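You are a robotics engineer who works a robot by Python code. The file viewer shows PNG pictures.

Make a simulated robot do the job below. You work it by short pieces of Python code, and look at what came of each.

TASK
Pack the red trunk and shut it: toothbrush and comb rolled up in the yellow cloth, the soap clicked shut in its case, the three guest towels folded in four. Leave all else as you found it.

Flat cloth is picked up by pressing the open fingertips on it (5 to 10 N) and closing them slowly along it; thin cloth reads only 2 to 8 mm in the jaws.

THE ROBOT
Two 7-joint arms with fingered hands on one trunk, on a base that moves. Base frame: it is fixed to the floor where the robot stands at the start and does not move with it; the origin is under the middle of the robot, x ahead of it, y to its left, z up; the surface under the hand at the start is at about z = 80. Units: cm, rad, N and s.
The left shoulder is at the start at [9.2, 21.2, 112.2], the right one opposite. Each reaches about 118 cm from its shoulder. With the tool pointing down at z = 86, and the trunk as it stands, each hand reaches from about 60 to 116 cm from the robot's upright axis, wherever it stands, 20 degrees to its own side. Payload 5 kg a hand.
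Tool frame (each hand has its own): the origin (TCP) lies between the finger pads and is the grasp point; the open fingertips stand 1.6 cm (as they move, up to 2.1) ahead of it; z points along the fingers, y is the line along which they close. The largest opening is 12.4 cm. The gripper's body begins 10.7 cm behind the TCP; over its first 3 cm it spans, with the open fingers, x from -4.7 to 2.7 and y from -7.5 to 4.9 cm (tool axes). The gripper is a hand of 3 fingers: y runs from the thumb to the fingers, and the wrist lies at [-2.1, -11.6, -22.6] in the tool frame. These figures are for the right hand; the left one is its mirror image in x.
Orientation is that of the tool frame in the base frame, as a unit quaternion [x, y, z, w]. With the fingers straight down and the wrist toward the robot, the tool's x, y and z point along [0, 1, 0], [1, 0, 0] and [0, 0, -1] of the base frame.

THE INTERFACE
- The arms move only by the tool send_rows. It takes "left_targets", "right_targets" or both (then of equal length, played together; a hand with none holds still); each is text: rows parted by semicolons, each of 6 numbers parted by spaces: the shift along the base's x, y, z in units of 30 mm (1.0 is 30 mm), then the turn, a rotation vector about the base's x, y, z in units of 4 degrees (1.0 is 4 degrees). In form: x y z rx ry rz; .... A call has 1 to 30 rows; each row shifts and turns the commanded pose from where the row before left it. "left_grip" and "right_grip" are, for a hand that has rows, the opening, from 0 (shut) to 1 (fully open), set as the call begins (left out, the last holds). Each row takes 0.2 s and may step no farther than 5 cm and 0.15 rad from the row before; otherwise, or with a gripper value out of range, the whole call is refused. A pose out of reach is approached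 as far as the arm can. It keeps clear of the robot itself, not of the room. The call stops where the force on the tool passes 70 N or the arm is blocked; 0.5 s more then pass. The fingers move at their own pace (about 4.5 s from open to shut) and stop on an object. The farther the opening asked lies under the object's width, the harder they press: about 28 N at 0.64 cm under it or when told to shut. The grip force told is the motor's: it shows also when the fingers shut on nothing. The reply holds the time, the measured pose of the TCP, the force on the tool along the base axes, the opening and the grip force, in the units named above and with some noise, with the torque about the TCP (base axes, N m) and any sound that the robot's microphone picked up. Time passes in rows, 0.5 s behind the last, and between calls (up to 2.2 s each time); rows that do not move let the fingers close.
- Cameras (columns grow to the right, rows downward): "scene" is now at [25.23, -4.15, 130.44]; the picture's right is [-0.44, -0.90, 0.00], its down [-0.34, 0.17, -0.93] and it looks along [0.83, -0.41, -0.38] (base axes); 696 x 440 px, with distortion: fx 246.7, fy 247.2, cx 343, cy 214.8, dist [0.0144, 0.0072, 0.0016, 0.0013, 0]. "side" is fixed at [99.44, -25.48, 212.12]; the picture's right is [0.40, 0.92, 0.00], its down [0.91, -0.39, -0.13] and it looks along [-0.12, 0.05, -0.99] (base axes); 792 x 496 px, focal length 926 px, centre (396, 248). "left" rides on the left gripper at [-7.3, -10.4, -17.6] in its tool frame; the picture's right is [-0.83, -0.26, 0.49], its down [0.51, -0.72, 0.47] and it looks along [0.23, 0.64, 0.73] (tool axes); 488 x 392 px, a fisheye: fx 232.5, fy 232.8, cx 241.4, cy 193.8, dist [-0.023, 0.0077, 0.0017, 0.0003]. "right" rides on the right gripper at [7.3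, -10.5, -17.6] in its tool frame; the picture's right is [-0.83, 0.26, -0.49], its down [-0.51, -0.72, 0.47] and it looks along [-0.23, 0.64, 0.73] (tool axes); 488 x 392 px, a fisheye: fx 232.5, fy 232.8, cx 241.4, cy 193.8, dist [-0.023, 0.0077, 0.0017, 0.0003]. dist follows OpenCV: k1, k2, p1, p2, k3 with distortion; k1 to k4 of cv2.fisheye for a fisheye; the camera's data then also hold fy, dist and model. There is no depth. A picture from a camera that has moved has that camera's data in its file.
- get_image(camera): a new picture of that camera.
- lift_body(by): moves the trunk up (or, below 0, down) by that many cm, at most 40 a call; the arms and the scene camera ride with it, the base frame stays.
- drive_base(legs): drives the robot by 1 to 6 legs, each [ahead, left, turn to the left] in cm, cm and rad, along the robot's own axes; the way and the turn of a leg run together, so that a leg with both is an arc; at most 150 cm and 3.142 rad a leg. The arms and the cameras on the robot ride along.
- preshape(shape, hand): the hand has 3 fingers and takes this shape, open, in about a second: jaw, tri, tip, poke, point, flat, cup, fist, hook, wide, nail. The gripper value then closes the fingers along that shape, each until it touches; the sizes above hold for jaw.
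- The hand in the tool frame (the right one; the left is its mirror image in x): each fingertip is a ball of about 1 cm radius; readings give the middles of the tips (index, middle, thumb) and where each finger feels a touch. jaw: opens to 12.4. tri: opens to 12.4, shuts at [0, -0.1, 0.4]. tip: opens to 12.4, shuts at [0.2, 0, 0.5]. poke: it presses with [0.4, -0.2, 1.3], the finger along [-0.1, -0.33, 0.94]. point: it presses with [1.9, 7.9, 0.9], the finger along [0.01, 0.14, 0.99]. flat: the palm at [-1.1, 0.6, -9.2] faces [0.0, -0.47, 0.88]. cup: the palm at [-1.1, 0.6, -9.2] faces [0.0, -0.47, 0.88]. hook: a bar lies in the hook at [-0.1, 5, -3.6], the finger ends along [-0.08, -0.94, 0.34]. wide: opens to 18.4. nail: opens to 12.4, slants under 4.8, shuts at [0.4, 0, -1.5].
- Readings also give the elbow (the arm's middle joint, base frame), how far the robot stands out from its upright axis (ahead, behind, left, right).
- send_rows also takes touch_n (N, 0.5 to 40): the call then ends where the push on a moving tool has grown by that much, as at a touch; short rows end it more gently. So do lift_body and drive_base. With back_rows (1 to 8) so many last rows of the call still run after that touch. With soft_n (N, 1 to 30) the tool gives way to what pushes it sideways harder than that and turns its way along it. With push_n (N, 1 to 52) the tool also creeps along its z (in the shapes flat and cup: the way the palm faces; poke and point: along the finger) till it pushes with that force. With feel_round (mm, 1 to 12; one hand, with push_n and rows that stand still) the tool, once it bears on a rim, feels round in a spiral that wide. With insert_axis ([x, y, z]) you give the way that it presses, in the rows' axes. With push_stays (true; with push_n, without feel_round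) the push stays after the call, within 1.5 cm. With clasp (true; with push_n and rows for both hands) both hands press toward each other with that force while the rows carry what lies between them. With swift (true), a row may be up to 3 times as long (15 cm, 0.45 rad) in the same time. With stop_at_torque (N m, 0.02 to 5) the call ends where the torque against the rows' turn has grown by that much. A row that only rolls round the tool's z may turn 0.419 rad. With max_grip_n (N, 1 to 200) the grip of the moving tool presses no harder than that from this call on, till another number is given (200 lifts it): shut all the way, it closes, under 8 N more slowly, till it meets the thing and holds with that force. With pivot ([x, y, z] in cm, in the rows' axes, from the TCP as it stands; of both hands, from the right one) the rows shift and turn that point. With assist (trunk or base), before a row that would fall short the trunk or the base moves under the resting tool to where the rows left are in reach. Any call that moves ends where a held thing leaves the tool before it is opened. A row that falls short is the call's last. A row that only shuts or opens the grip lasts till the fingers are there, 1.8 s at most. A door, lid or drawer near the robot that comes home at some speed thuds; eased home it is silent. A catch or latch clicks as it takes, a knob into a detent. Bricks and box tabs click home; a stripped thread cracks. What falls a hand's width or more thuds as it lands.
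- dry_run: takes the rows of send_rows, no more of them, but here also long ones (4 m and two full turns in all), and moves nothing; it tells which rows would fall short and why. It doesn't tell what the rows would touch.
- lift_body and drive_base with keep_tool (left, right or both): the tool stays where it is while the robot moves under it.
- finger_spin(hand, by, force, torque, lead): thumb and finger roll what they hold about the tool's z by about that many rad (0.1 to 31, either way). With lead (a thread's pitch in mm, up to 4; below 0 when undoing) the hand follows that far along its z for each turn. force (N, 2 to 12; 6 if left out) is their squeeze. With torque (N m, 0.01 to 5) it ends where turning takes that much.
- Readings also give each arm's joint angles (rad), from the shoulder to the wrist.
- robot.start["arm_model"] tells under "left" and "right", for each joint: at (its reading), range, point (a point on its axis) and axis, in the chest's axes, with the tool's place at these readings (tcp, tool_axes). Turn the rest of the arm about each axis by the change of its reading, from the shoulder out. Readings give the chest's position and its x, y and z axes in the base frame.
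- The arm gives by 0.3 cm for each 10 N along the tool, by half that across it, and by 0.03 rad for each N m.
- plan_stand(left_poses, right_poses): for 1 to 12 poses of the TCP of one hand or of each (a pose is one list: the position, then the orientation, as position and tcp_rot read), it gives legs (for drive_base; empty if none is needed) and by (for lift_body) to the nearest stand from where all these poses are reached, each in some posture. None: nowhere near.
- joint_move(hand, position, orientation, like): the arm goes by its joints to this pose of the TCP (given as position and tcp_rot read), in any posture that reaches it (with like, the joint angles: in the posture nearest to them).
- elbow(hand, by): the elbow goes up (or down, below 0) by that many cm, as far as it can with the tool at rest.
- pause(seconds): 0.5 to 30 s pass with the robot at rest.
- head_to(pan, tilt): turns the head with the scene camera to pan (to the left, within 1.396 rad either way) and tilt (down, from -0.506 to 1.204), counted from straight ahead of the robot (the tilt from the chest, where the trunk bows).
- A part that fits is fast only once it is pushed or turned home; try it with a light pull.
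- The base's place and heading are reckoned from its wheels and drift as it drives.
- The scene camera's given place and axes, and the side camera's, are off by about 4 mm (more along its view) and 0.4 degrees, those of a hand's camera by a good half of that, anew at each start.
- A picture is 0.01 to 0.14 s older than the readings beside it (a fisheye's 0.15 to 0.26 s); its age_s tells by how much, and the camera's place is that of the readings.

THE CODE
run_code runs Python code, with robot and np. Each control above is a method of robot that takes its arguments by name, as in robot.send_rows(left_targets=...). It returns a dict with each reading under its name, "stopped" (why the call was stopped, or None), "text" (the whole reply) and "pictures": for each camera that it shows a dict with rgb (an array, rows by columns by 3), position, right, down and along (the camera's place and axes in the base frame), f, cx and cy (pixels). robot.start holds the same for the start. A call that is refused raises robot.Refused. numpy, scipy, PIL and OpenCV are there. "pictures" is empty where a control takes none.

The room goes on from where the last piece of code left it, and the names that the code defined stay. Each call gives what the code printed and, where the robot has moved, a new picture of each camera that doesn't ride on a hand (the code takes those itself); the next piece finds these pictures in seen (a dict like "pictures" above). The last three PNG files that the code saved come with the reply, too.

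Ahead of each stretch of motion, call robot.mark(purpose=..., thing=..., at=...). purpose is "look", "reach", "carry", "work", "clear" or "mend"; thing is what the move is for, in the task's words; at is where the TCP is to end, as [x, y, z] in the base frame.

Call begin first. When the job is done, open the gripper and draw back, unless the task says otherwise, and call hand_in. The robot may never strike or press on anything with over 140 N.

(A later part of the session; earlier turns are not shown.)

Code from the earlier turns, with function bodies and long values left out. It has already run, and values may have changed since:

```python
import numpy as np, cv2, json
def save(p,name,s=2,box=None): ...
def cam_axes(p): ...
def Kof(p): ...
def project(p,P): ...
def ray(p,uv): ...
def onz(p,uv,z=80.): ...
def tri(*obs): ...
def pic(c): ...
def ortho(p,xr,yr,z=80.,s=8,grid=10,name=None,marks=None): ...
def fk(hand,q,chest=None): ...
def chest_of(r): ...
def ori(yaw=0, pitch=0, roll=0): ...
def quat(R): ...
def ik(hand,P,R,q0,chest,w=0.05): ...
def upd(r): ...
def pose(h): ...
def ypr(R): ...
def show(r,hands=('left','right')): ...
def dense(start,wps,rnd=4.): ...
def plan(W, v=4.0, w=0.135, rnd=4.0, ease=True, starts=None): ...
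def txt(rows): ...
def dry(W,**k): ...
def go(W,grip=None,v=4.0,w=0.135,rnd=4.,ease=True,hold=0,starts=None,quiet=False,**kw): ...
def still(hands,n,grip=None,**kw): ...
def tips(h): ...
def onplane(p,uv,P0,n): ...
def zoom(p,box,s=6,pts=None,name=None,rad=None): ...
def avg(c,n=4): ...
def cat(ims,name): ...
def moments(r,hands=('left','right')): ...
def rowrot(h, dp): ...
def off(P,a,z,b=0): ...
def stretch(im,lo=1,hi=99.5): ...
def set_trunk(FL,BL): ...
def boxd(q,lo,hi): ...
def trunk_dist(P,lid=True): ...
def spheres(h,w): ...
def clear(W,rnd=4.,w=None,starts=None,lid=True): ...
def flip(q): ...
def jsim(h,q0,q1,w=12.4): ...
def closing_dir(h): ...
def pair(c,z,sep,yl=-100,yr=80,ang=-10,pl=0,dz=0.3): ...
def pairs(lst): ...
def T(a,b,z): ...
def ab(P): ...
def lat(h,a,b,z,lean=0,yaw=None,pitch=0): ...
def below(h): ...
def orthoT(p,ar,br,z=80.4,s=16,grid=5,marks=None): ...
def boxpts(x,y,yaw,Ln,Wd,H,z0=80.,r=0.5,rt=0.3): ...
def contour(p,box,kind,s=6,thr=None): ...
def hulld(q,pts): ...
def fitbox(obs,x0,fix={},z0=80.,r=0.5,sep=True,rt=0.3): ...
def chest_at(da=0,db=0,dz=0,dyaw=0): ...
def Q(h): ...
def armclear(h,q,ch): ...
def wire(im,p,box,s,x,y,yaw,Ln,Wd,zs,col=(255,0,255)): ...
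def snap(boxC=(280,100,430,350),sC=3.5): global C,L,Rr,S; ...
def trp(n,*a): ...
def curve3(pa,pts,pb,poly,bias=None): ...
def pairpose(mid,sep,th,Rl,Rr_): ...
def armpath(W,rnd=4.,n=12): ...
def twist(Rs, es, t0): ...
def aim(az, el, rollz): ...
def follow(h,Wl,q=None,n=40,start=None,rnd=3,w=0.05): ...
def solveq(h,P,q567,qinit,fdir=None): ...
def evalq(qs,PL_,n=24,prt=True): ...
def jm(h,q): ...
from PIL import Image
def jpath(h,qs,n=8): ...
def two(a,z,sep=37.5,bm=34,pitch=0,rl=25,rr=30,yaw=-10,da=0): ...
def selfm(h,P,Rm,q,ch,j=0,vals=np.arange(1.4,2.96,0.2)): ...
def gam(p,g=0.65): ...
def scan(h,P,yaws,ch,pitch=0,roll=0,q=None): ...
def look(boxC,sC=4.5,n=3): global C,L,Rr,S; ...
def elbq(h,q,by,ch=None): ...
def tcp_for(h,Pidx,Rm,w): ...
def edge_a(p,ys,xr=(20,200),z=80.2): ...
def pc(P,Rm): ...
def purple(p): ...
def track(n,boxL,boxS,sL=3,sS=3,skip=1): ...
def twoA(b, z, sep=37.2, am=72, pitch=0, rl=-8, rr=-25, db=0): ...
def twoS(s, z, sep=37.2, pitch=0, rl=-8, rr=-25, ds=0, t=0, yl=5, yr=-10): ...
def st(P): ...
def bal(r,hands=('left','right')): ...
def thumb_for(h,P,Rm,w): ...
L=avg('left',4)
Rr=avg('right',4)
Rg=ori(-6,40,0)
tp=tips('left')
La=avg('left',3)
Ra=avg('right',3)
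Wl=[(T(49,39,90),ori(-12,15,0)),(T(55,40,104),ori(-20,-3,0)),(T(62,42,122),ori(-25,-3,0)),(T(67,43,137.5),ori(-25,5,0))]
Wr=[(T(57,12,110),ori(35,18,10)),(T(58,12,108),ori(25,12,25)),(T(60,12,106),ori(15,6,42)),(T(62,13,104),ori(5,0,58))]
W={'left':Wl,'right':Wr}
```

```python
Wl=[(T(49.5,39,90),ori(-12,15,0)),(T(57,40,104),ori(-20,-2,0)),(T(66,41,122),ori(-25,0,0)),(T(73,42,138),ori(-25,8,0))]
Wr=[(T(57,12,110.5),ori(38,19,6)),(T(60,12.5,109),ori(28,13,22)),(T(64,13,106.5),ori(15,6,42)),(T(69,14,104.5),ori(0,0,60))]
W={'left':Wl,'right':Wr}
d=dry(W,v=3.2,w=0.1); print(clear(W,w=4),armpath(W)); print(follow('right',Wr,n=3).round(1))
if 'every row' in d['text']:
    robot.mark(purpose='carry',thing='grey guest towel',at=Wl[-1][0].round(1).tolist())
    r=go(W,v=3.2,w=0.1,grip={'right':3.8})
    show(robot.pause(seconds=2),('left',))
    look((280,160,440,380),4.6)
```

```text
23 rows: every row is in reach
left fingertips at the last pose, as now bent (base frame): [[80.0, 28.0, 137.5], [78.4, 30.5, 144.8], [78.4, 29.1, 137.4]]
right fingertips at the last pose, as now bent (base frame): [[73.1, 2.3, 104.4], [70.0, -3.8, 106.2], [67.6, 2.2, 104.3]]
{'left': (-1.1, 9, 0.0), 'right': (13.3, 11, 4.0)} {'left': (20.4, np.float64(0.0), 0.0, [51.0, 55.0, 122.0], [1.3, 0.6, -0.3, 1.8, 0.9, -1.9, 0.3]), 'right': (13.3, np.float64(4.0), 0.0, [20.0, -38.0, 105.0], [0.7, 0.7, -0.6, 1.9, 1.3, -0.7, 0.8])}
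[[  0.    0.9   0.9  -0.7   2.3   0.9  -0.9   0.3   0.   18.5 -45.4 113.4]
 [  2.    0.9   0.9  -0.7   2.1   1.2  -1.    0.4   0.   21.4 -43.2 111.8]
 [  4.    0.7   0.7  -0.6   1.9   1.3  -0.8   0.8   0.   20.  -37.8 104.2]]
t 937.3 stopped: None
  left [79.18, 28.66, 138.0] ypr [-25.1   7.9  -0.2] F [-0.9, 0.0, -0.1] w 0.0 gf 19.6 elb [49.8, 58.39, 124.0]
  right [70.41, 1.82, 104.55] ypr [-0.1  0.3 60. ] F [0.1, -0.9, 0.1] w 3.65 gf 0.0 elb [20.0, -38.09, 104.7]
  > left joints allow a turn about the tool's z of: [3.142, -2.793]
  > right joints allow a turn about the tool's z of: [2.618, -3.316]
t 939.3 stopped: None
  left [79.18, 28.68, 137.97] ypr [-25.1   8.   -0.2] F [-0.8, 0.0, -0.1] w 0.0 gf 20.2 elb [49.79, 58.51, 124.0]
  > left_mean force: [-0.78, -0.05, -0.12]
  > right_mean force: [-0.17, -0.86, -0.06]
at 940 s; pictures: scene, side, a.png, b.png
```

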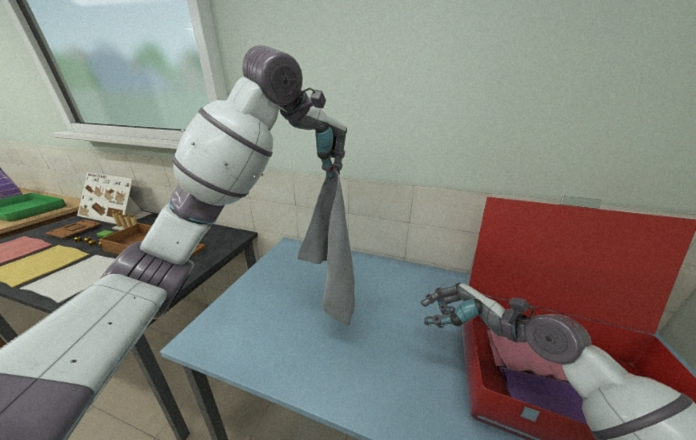

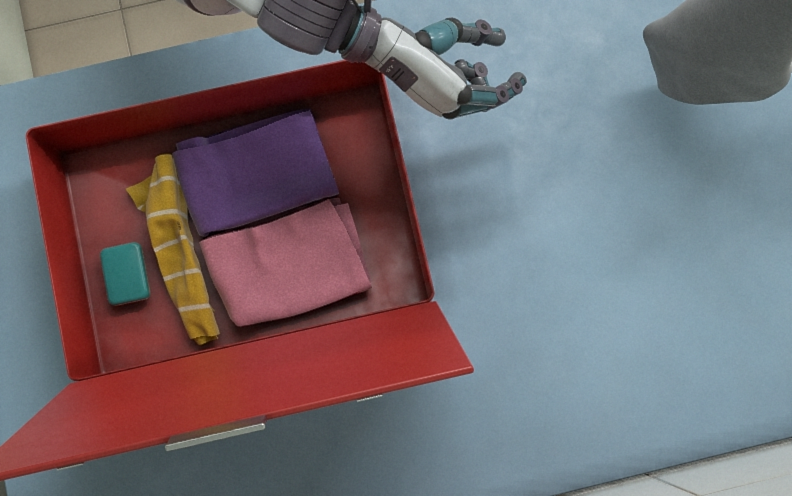

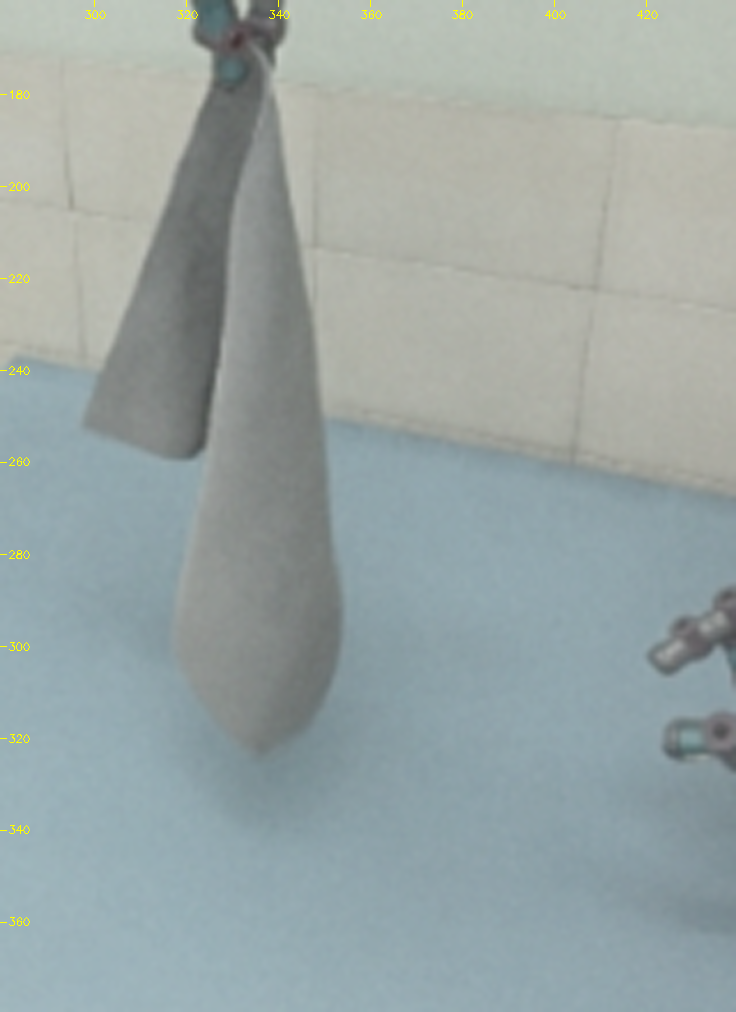

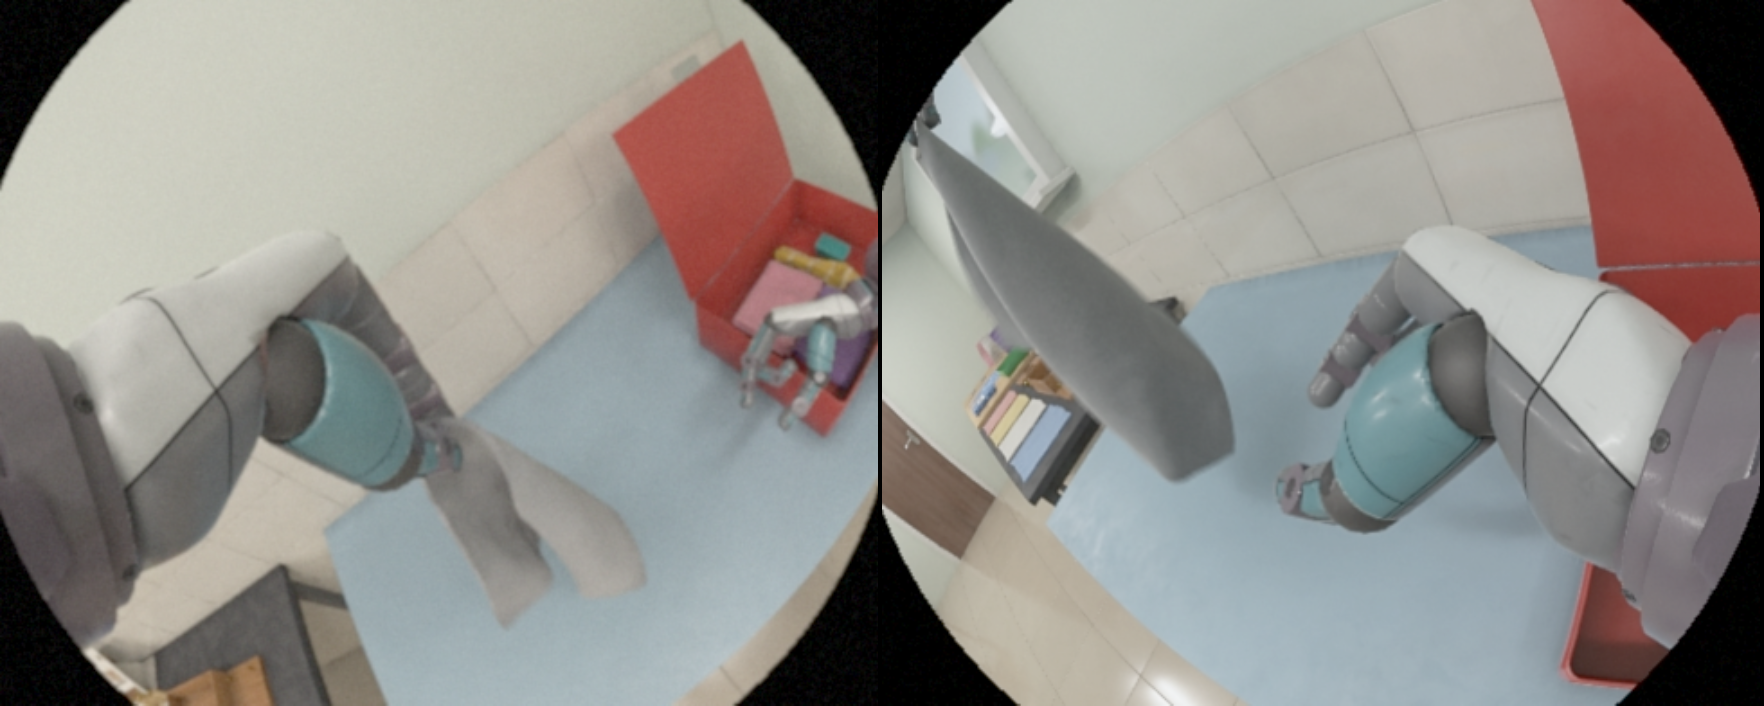

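```python
C=avg('scene',2); L=avg('left',2); Rr=avg('right',2); S=avg('side',2)
cat([zoom(gam(L),(225,220,375,365),5.5),zoom(gam(Rr),(70,130,215,280),5.3)],'a.png')
cat([zoom(gam(C),(285,230,365,335),8),zoom(gam(S),(630,0,792,115),5.5)],'b.png')
P0=pose('left')[0]
for n,a in (('D',((L,(281,349)),(C,(297,252)))),('v1',((L,(323,331)),(C,(317,298)))),('v2',((L,(358,325)),(C,(336,324)))),('v2R',((L,(358,325)),(Rr,(164,268)))),('v3',((Rr,(195,248)),(C,(351,312)))),('v3S',((Rr,(195,248)),(S,(660,92)))),('v2S',((Rr,(164,268)),(S,(644,32))))):
    X=trp(n,*a); print('   dist',np.linalg.norm(X-P0).round(1))
```

```text
D [68.1 51.7] 114.7 [0.16 0.16]
   dist 25.7
v1 [69.8 46.7] 97.2 [0.36 0.36]
   dist 41.2
v2 [66.1 39.2] 92.4 [0.03 0.03]
   dist 46.1
v2R [66.3 39.2] 93.2 [0.35 0.35]
   dist 45.3
v3 [73.4 36.7] 91.0 [0.06 0.06]
   dist 47.3
v3S [74. 36.] 90.9 [0.82 0.82]
   dist 47.4
v2S [66.7 34.2] 96.1 [0.91 0.91]
   dist 43.1
at 943 s; pictures: a.png, b.png
```

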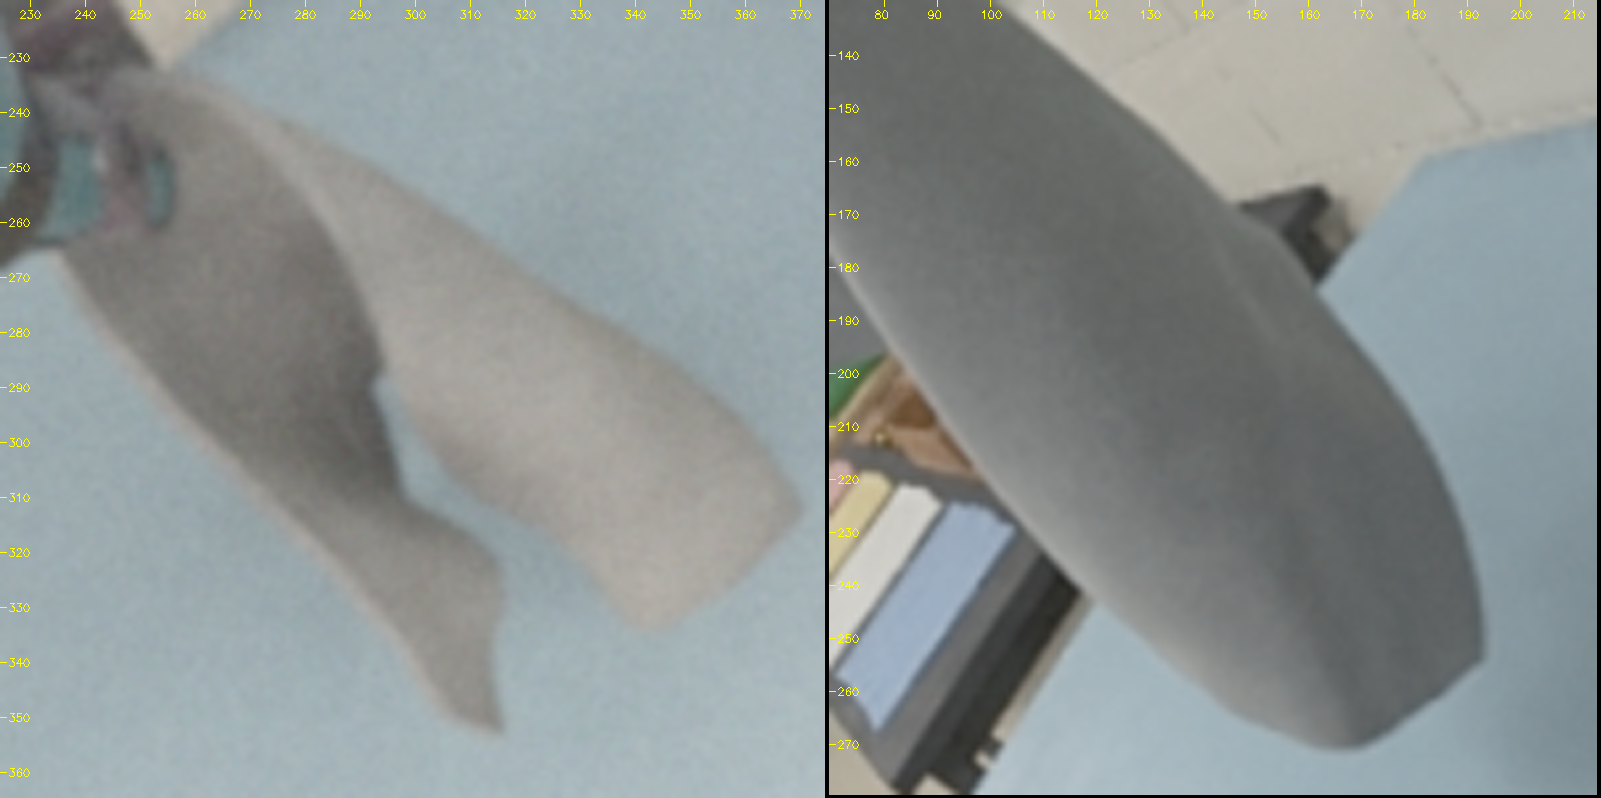

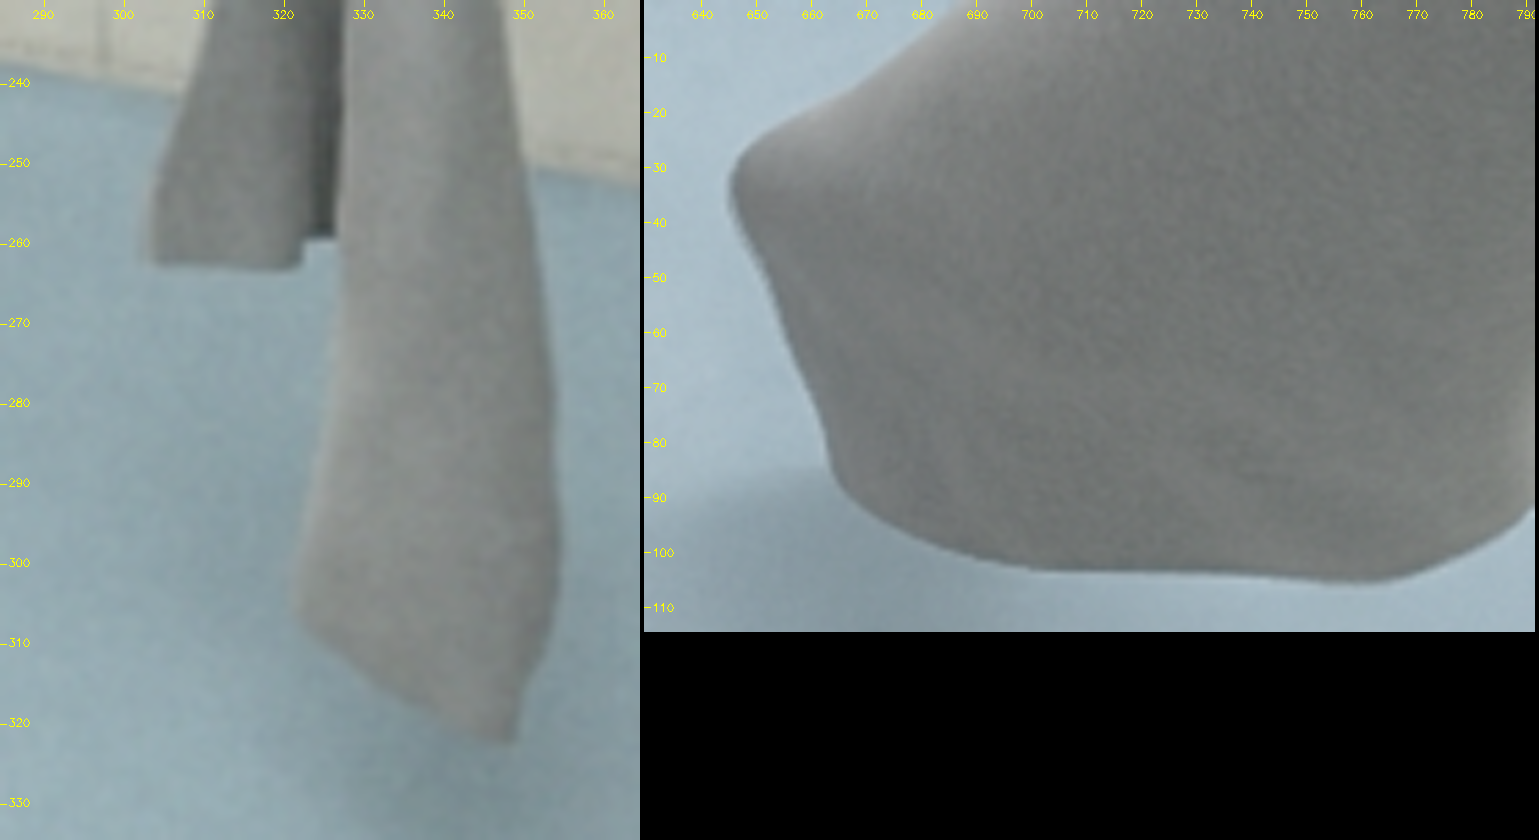

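```python
show(robot.pause(seconds=5),('left',))
fr=[];obs=[]
for k in range(8):
    c=pic('scene'); l=pic('left'); obs.append((c,l))
    a=cv2.resize(gam(c)['rgb'][160:335,285:365],None,fx=2.7,fy=2.7,interpolation=cv2.INTER_CUBIC)
    b=cv2.resize(gam(l)['rgb'][220:370,230:380],(a.shape[1],a.shape[1]),interpolation=cv2.INTER_CUBIC)
    fr.append(np.r_[a,b])
    for j in range(1): pic('side')
Image.fromarray(np.concatenate(fr,1)).save('a.png')
c,l=obs[-1]
cat([zoom(gam(l),(225,220,375,365),6),zoom(gam(c),(285,160,365,335),5)],'b.png')
```

```text
t 950.3 stopped: None
  left [79.18, 28.68, 137.97] ypr [-25.1   8.   -0.2] F [-0.7, -0.1, -0.1] w 0.0 gf 19.7 elb [49.79, 58.51, 124.0]
  > left_mean force: [-0.72, -0.08, -0.12]
  > right_mean force: [-0.25, -0.93, -0.07]
at 951 s; pictures: scene, side, a.png, b.png
```

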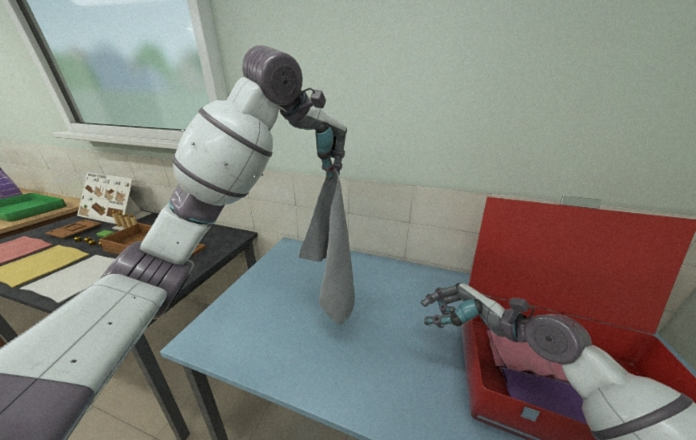

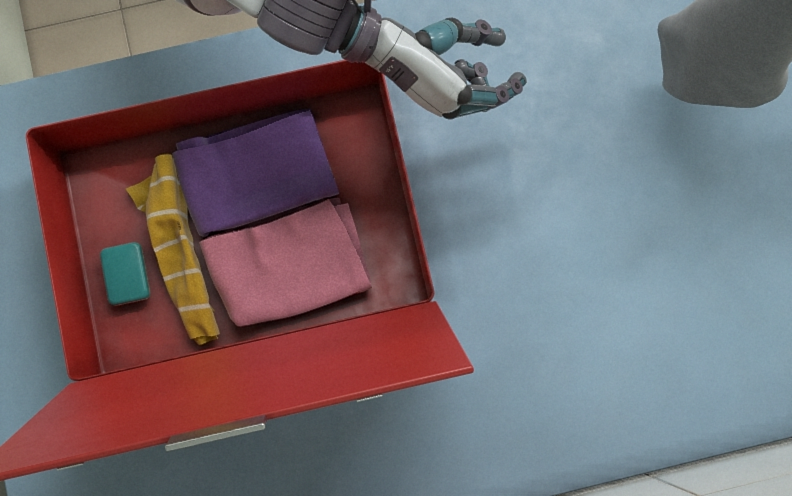

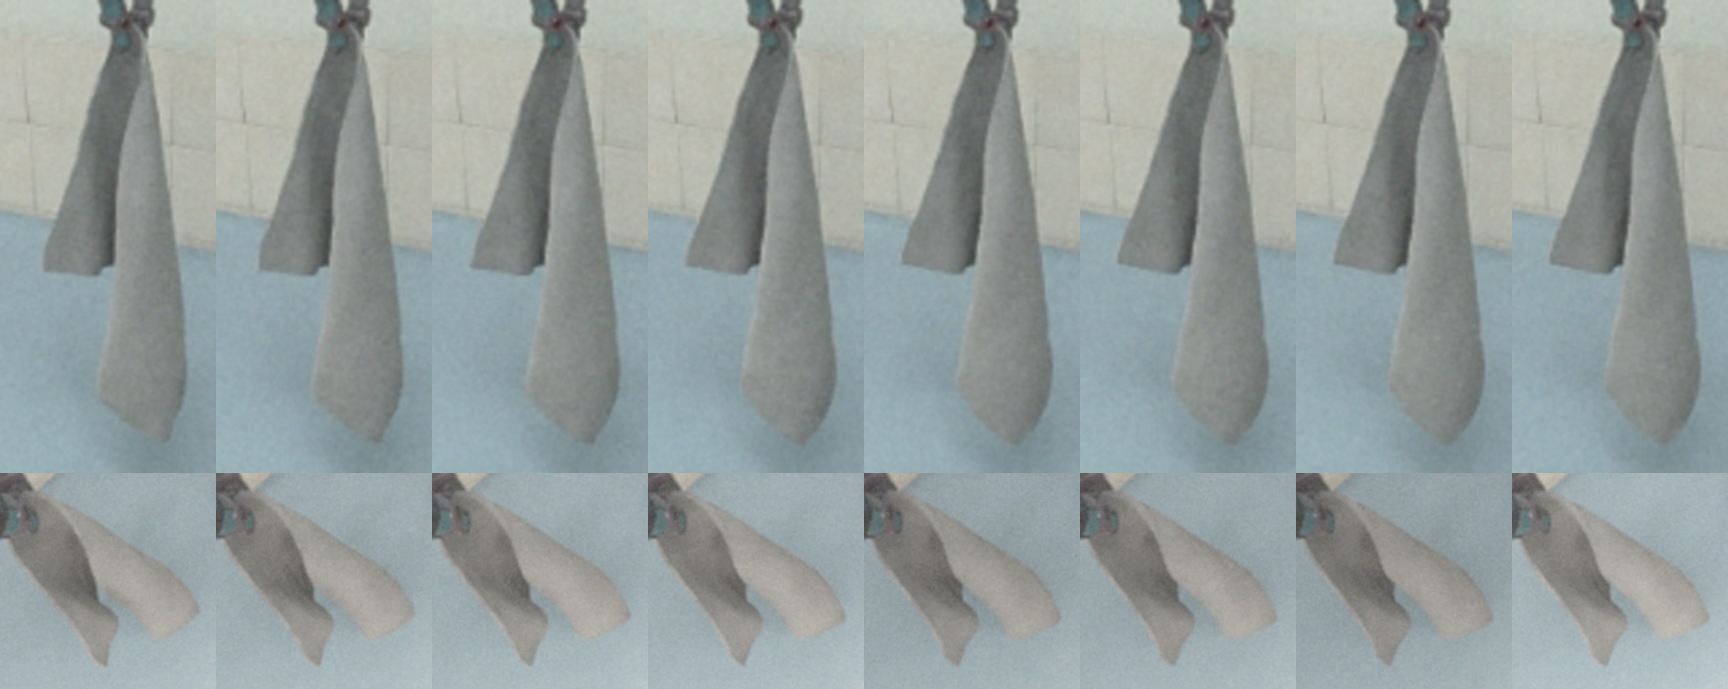

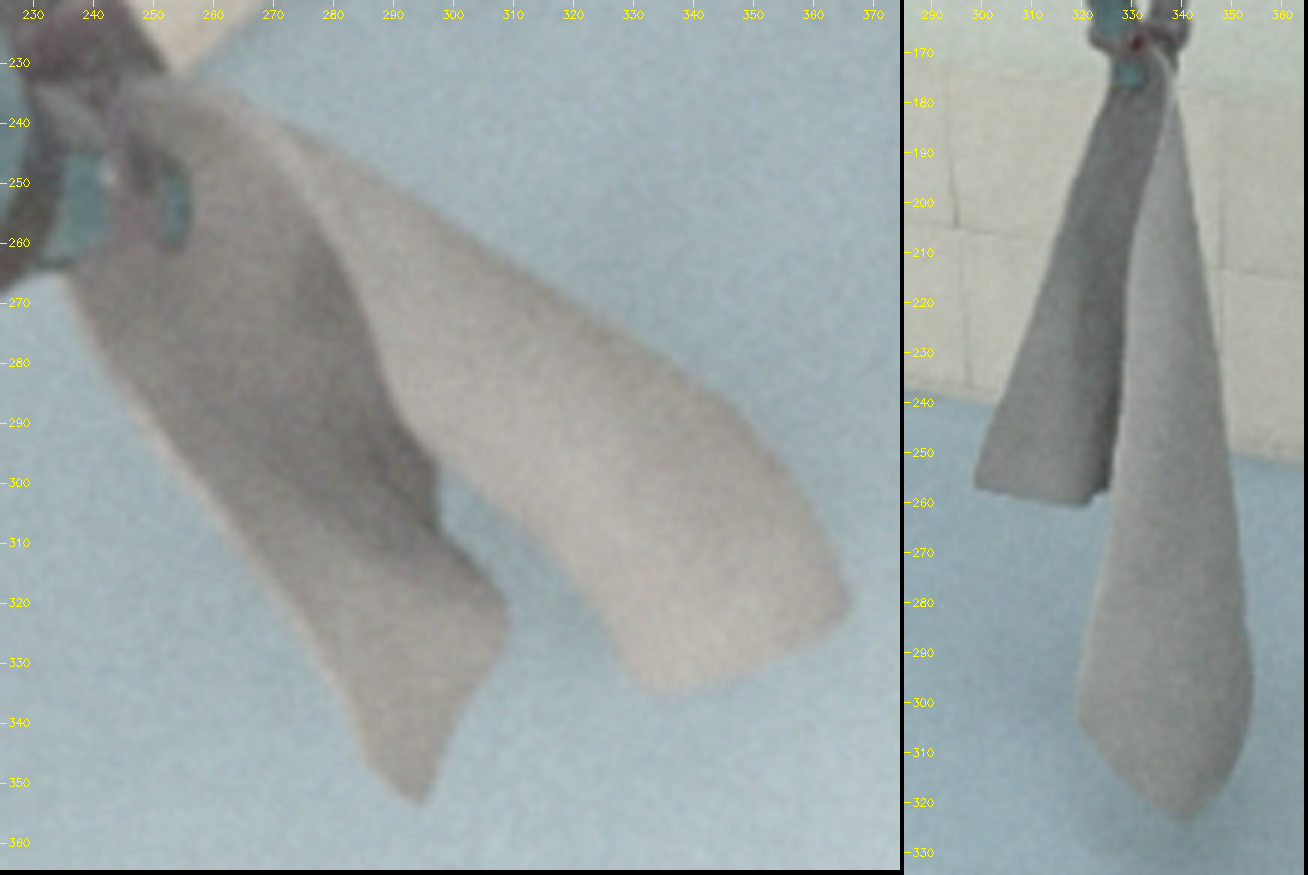

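```python
P0=pose('left')[0]+0.4*pose('left')[1][:,2]
for n,a in (('D',((l,(294,353)),(c,(299,257)))),('v1',((l,(331,333)),(c,(319,302)))),('v2',((l,(366,321)),(c,(341,324))))):
    X=trp(n,*a); print('   dist',np.linalg.norm(X-P0).round(1))
# match the flap's left boundary between the views
def curve(pts,n=60):
    pts=np.array(pts,float); s=np.r_[0,np.cumsum(np.linalg.norm(np.diff(pts,axis=0),axis=1))]; t=np.linspace(0,s[-1],n)
    return np.c_[np.interp(t,s,pts[:,0]),np.interp(t,s,pts[:,1])]
cl=curve([(258,235),(270,246),(281,262),(288,282),(297,298),(310,308),(321,319),(330,333),(345,334),(366,321)],120)
for uv in ((336,180),(333,195),(329.5,210),(328,235),(326,260),(322,282),(319,302),(328,315)):
    res=[(tri((l,tuple(q)),(c,uv)),q) for q in cl]; (X,e),q=min(res,key=lambda r:r[0][1][0]); print(uv,q.round(0),ab(X),X[2].round(1),e.round(2),np.linalg.norm(X-P0).round(1))
```

```text
D [66.2 50.1] 114.6 [0.09 0.09]
   dist 25.3
v1 [68.1 45.4] 97.5 [0.25 0.25]
   dist 40.5
v2 [65.3 37.2] 94.1 [0.05 0.05]
   dist 44.4
(336, 180) [275. 253.] [70.1 40.1] 137.2 [0. 0.] 3.5
(333, 195) [285. 274.] [70. 41.] 133.2 [0.01 0.01] 5.4
(329.5, 210) [362. 323.] [61.1 38.3] 133.3 [0. 0.] 13.2
(328, 235) [305. 304.] [70.3 42.8] 121.0 [0. 0.] 16.9
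(326, 260) [319. 317.] [69.4 43.3] 113.1 [0.01 0.01] 24.8
(322, 282) [328. 329.] [67.9 44.2] 106.0 [0.02 0.02] 32.1
(319, 302) [330. 333.] [68.4 45.5] 97.2 [0.21 0.21] 40.8
(328, 315) [319. 317.] [77.6 47. ] 81.5 [0.03 0.03] 56.5
at 951 s; pictures: none, as the robot has not moved
```

```python
W={'left':[(T(71,39,138),ori(-88,8,0)),(T(68.5,35.5,138),ori(-150,8,0))],'right':[(T(73,17,103),ori(16,0,60)),(T(78,22,101),ori(32,0,60))]}
d=dry(W,w=0.08); print(clear(W,w=4),armpath(W)); print(follow('left',W['left'],n=5).round(1)); print(follow('right',W['right']+[(T(74,37,99.5),ori(35,0,60))],n=4).round(1))
if 'every row' in d['text']:
    robot.mark(purpose='reach',thing='grey guest towel',at=T(74,36,99.5).round(1).tolist())
    r=go(W,w=0.08)
    show(robot.pause(seconds=5),('left',))
    look((290,160,440,360),5,n=1)
```

```text
29 rows: every row is in reach
left fingertips at the last pose, as now bent (base frame): [[72.5, 22.8, 137.5], [75.4, 22.6, 145.0], [74.4, 23.4, 137.4]]
right fingertips at the last pose, as now bent (base frame): [[82.7, 10.0, 100.8], [83.2, 3.2, 102.7], [77.9, 6.8, 100.8]]
{'left': (37.6, 13, 2.0), 'right': (10.1, 13, 2.0)} {'left': (37.3, np.float64(0.4), 0.0, [52.0, 53.0, 148.0], [2.1, 0.6, -1.6, 1.1, 2.5, -2.0, -1.6]), 'right': (8.9, np.float64(2.0), 0.0, [38.0, -24.0, 108.0], [1.1, 0.3, -0.7, 1.1, 1.8, -1.3, -0.1])}
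[[  0.    1.4   0.6  -0.4   1.8   1.   -1.8   0.4   0.   49.8  58.5 124. ]
 [  0.5   1.4   0.6  -0.3   1.7   1.3  -1.8  -0.1   0.   50.5  56.5 123.1]
 [  1.    1.4   0.5  -0.3   1.5   1.6  -1.9  -0.6   0.   52.6  52.8 124.7]
 [  1.5   1.6   0.6  -0.7   1.3   2.   -2.   -1.    0.   53.6  53.4 131.5]
 [  2.    2.1   0.6  -1.6   1.1   2.5  -2.   -1.6   0.   52.3  53.3 147.6]]
[[  0.    0.7   0.7  -0.6   1.9   1.3  -0.7   0.8   0.   20.  -38.1 104.7]
 [  1.    0.9   0.5  -0.6   1.5   1.6  -1.    0.3   0.   28.  -32.2 104.4]
 [  2.    1.1   0.3  -0.7   1.1   1.8  -1.2  -0.    0.   37.8 -24.2 108.2]
 [  3.    1.1   0.2  -0.8   1.1   1.8  -1.1  -0.    0.   40.7 -16.9 108.1]]
t 957.7 stopped: None
  left [73.62, 23.11, 137.99] ypr [-149.9    8.     0.2] F [-0.7, 0.1, 0.0] w 0.0 gf 20.1 elb [52.71, 53.3, 145.99]
  right [80.64, 8.12, 100.95] ypr [31.8 -0.3 60. ] F [0.3, -2.1, 0.0] w 3.65 gf 0.1 elb [38.29, -23.79, 108.51]
  > left joints allow a turn about the tool's z of: [0.175, -4.887]
  > right joints allow a turn about the tool's z of: [2.269, -0.873]
t 962.7 stopped: None
  left [73.61, 23.1, 137.99] ypr [-149.9    8.     0.2] F [-0.8, 0.1, -0.1] w 0.0 gf 20.1 elb [52.71, 53.3, 145.99]
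  > left_mean force: [-0.88, 0.12, -0.1]
  > right_mean force: [0.33, -2.33, -0.2]
at 963 s; pictures: scene, side, a.png, b.png
```

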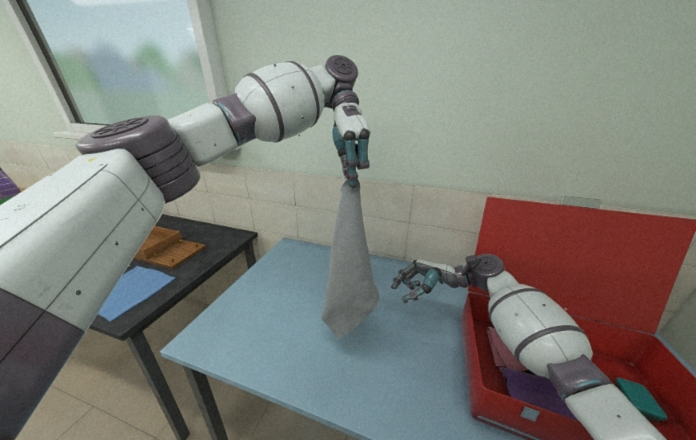

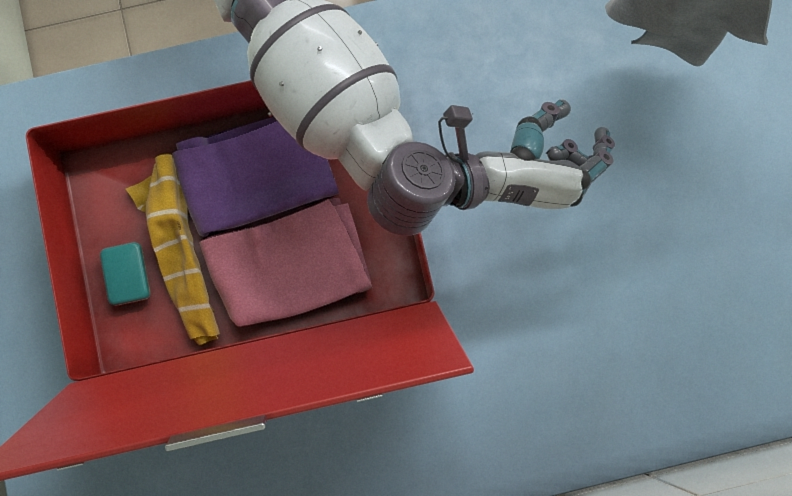

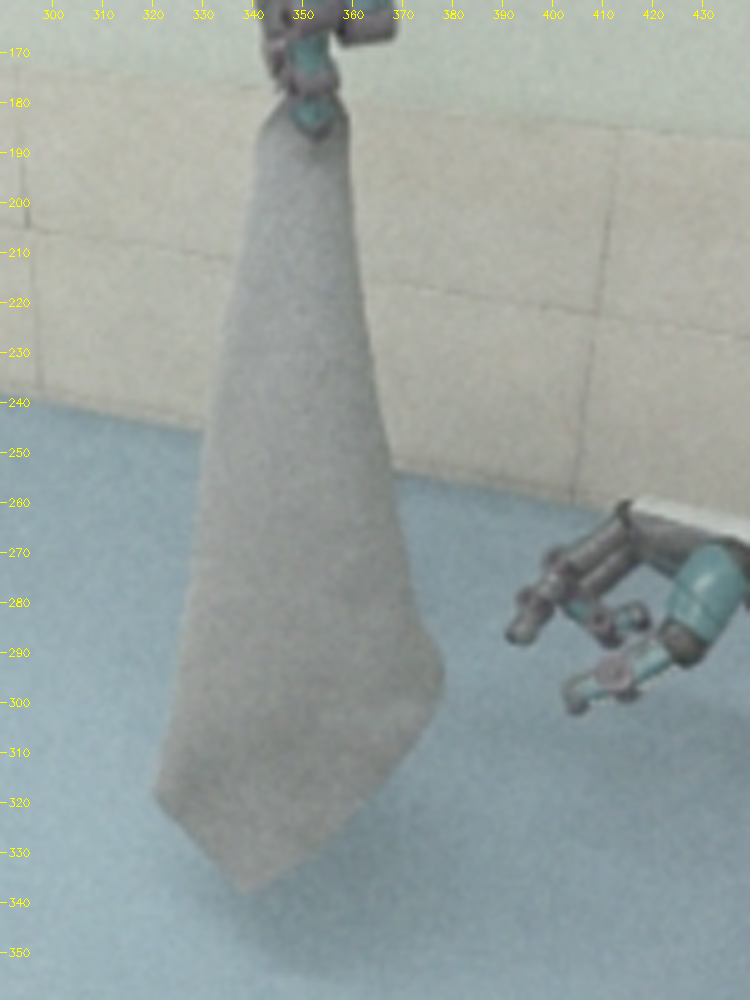

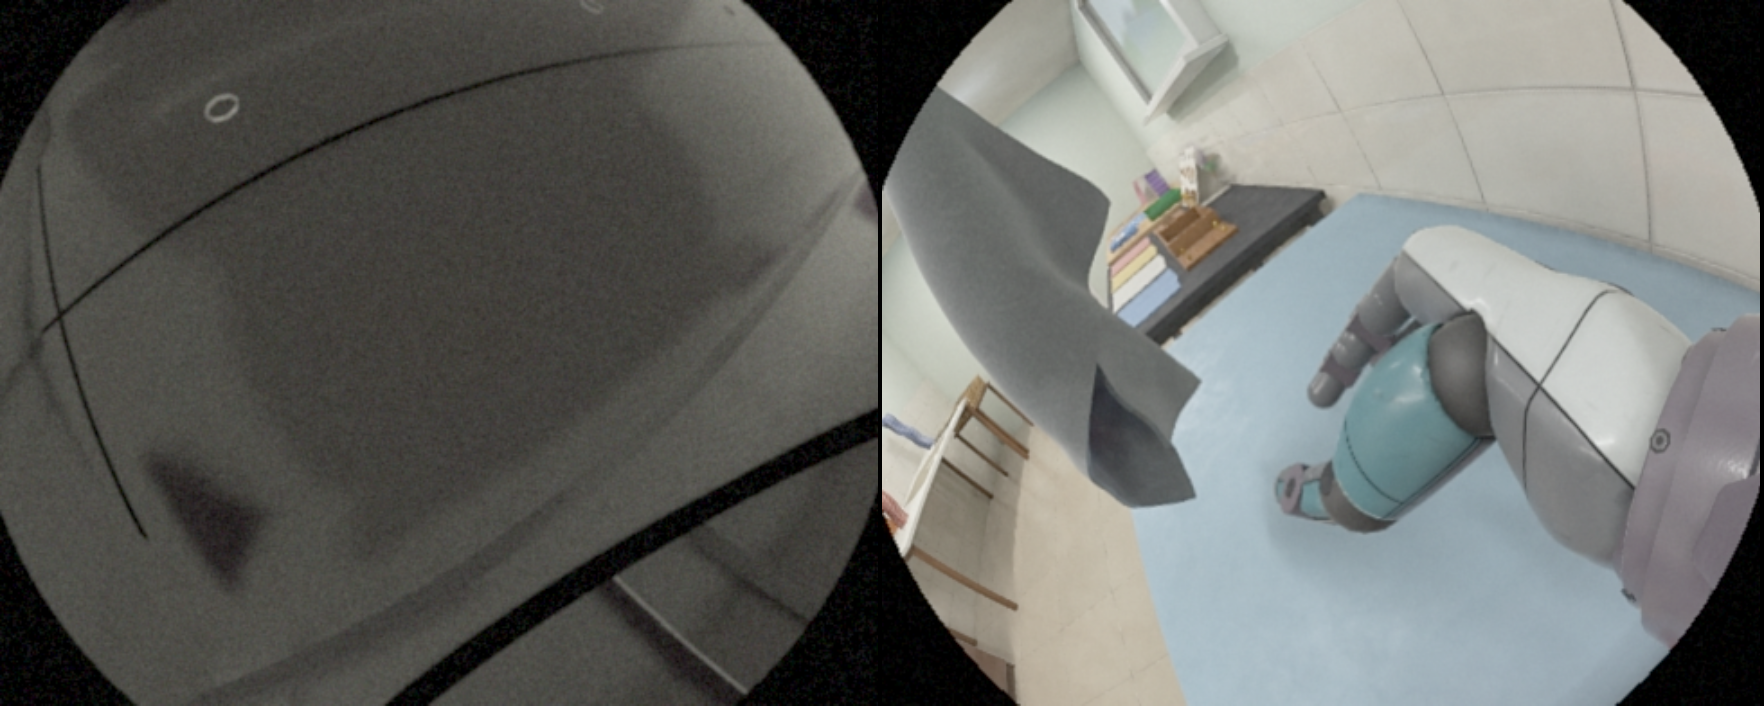

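```python
Rr=pic('right'); S=pic('side'); C=pic('scene')
cat([zoom(gam(Rr),(0,40,200,300),3.8),zoom(gam(S),(590,0,792,90),5)],'a.png')
P0=pose('left')[0]+0.4*pose('left')[1][:,2]
for ur in ((177,212),(174,276),(126,113),(138,281),(121,203)):
    for nm,p_,uv in (('S',S,(632,42)),('S',S,(700,66)),('S',S,(768,43)),('S',S,(606,8)),('C',C,(320,318)),('C',C,(339,338)),('C',C,(378,295))):
        X,e=tri((Rr,ur),(p_,uv))
        if e[0]<0.9: print(ur,nm,uv,ab(X),X[2].round(1),e.round(2),np.linalg.norm(X-P0).round(1))
```

```text
(177, 212) S (700, 66) [73.8 38.5] 98.8 [0.56 0.56] 39.3
(177, 212) S (768, 43) [71.5 50.9] 92.2 [0.21 0.21] 48.1
(174, 276) S (632, 42) [67.5 32.2] 94.6 [0.58 0.58] 43.1
(174, 276) C (339, 338) [64.2 37.7] 89.6 [0.35 0.35] 48.2
(126, 113) S (700, 66) [77.8 31.7] 115.3 [0.66 0.66] 24.5
(126, 113) S (768, 43) [77.2 39.7] 115.1 [0.4 0.4] 24.5
(138, 281) S (606, 8) [65.  28.2] 100.9 [0.1 0.1] 37.6
(138, 281) C (339, 338) [60.1 36.1] 95.1 [0.25 0.25] 43.3
(121, 203) S (632, 42) [72.  27.1] 109.6 [0.44 0.44] 29.4
at 963 s; pictures: a.png
```

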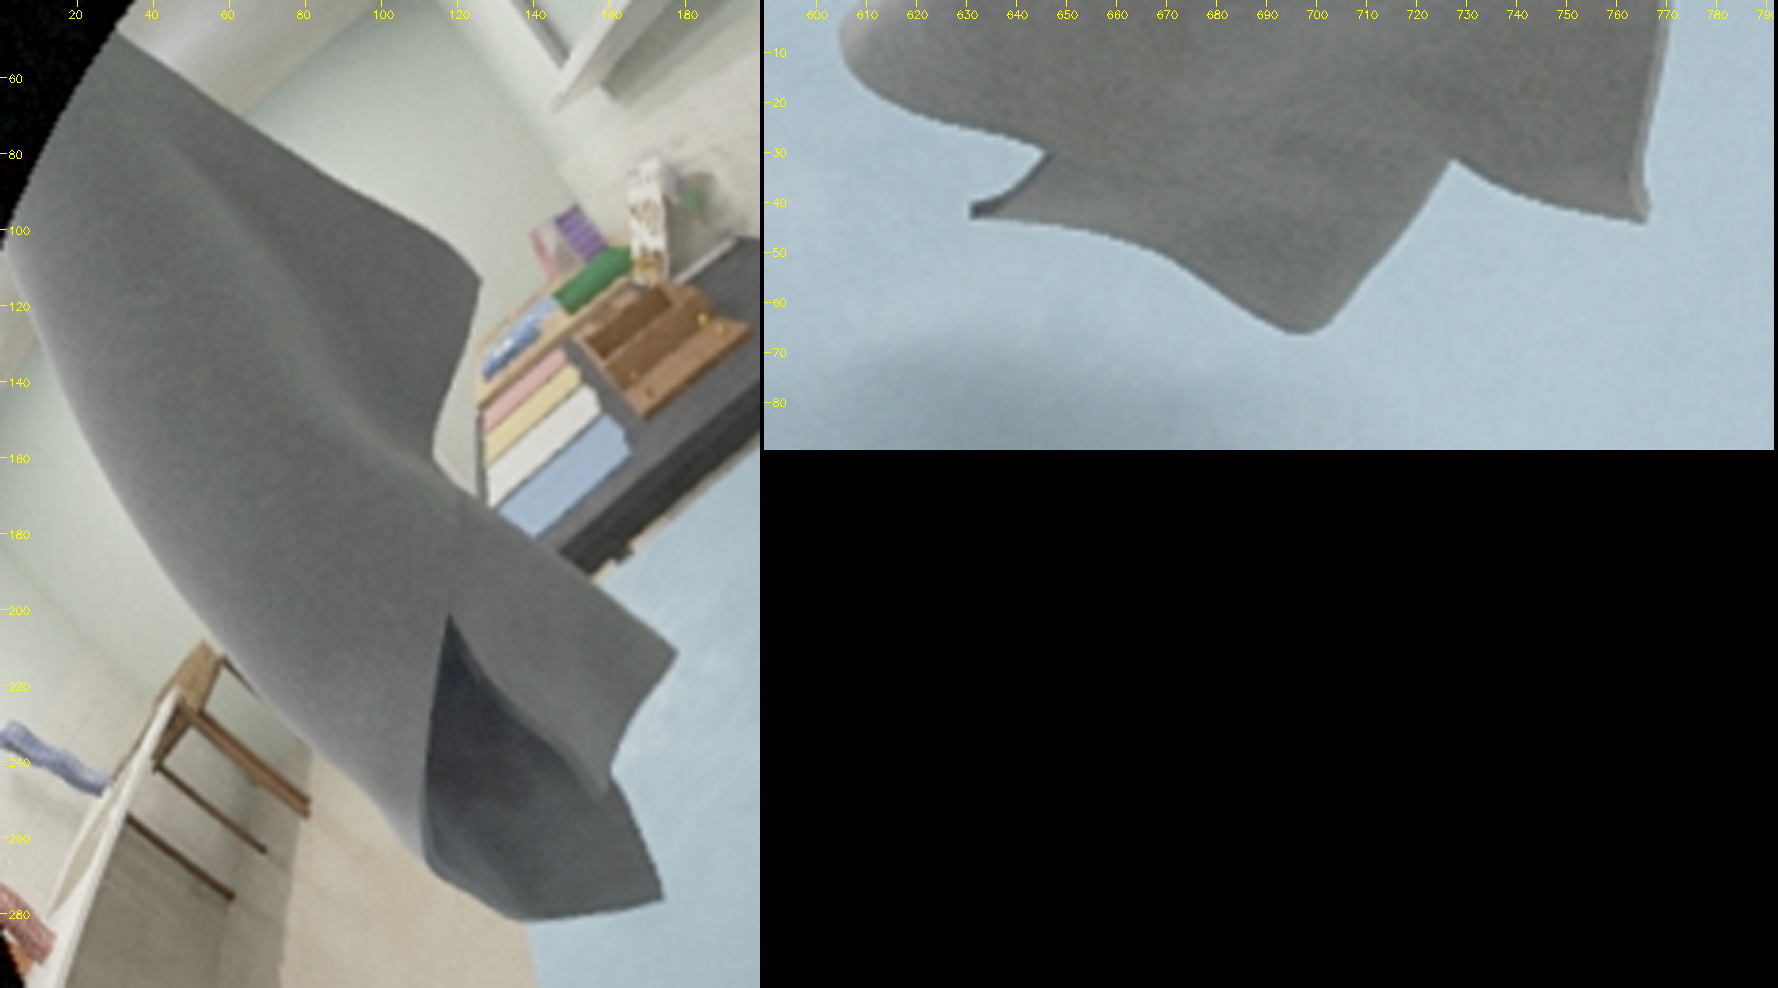

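```python
Rr=avg('right',2); S=avg('side',2); C=pic('scene')
cat([zoom(gam(Rr),(95,180,195,295),8),zoom(gam(S),(590,0,730,80),7)],'a.png')
X=trp('B',(Rr,(159,249)),(S,(631,42))); print(np.linalg.norm(X-P0), project(C,X[None]))
print(ab(Rr['position']),Rr['position'][2])
```

```text
B [69.8 29.9] 101.3 [0.18 0.18]
36.74060364698708 [[369.755 301.206]]
[78.1  6.5] 116.05
at 963 s; pictures: a.png
```

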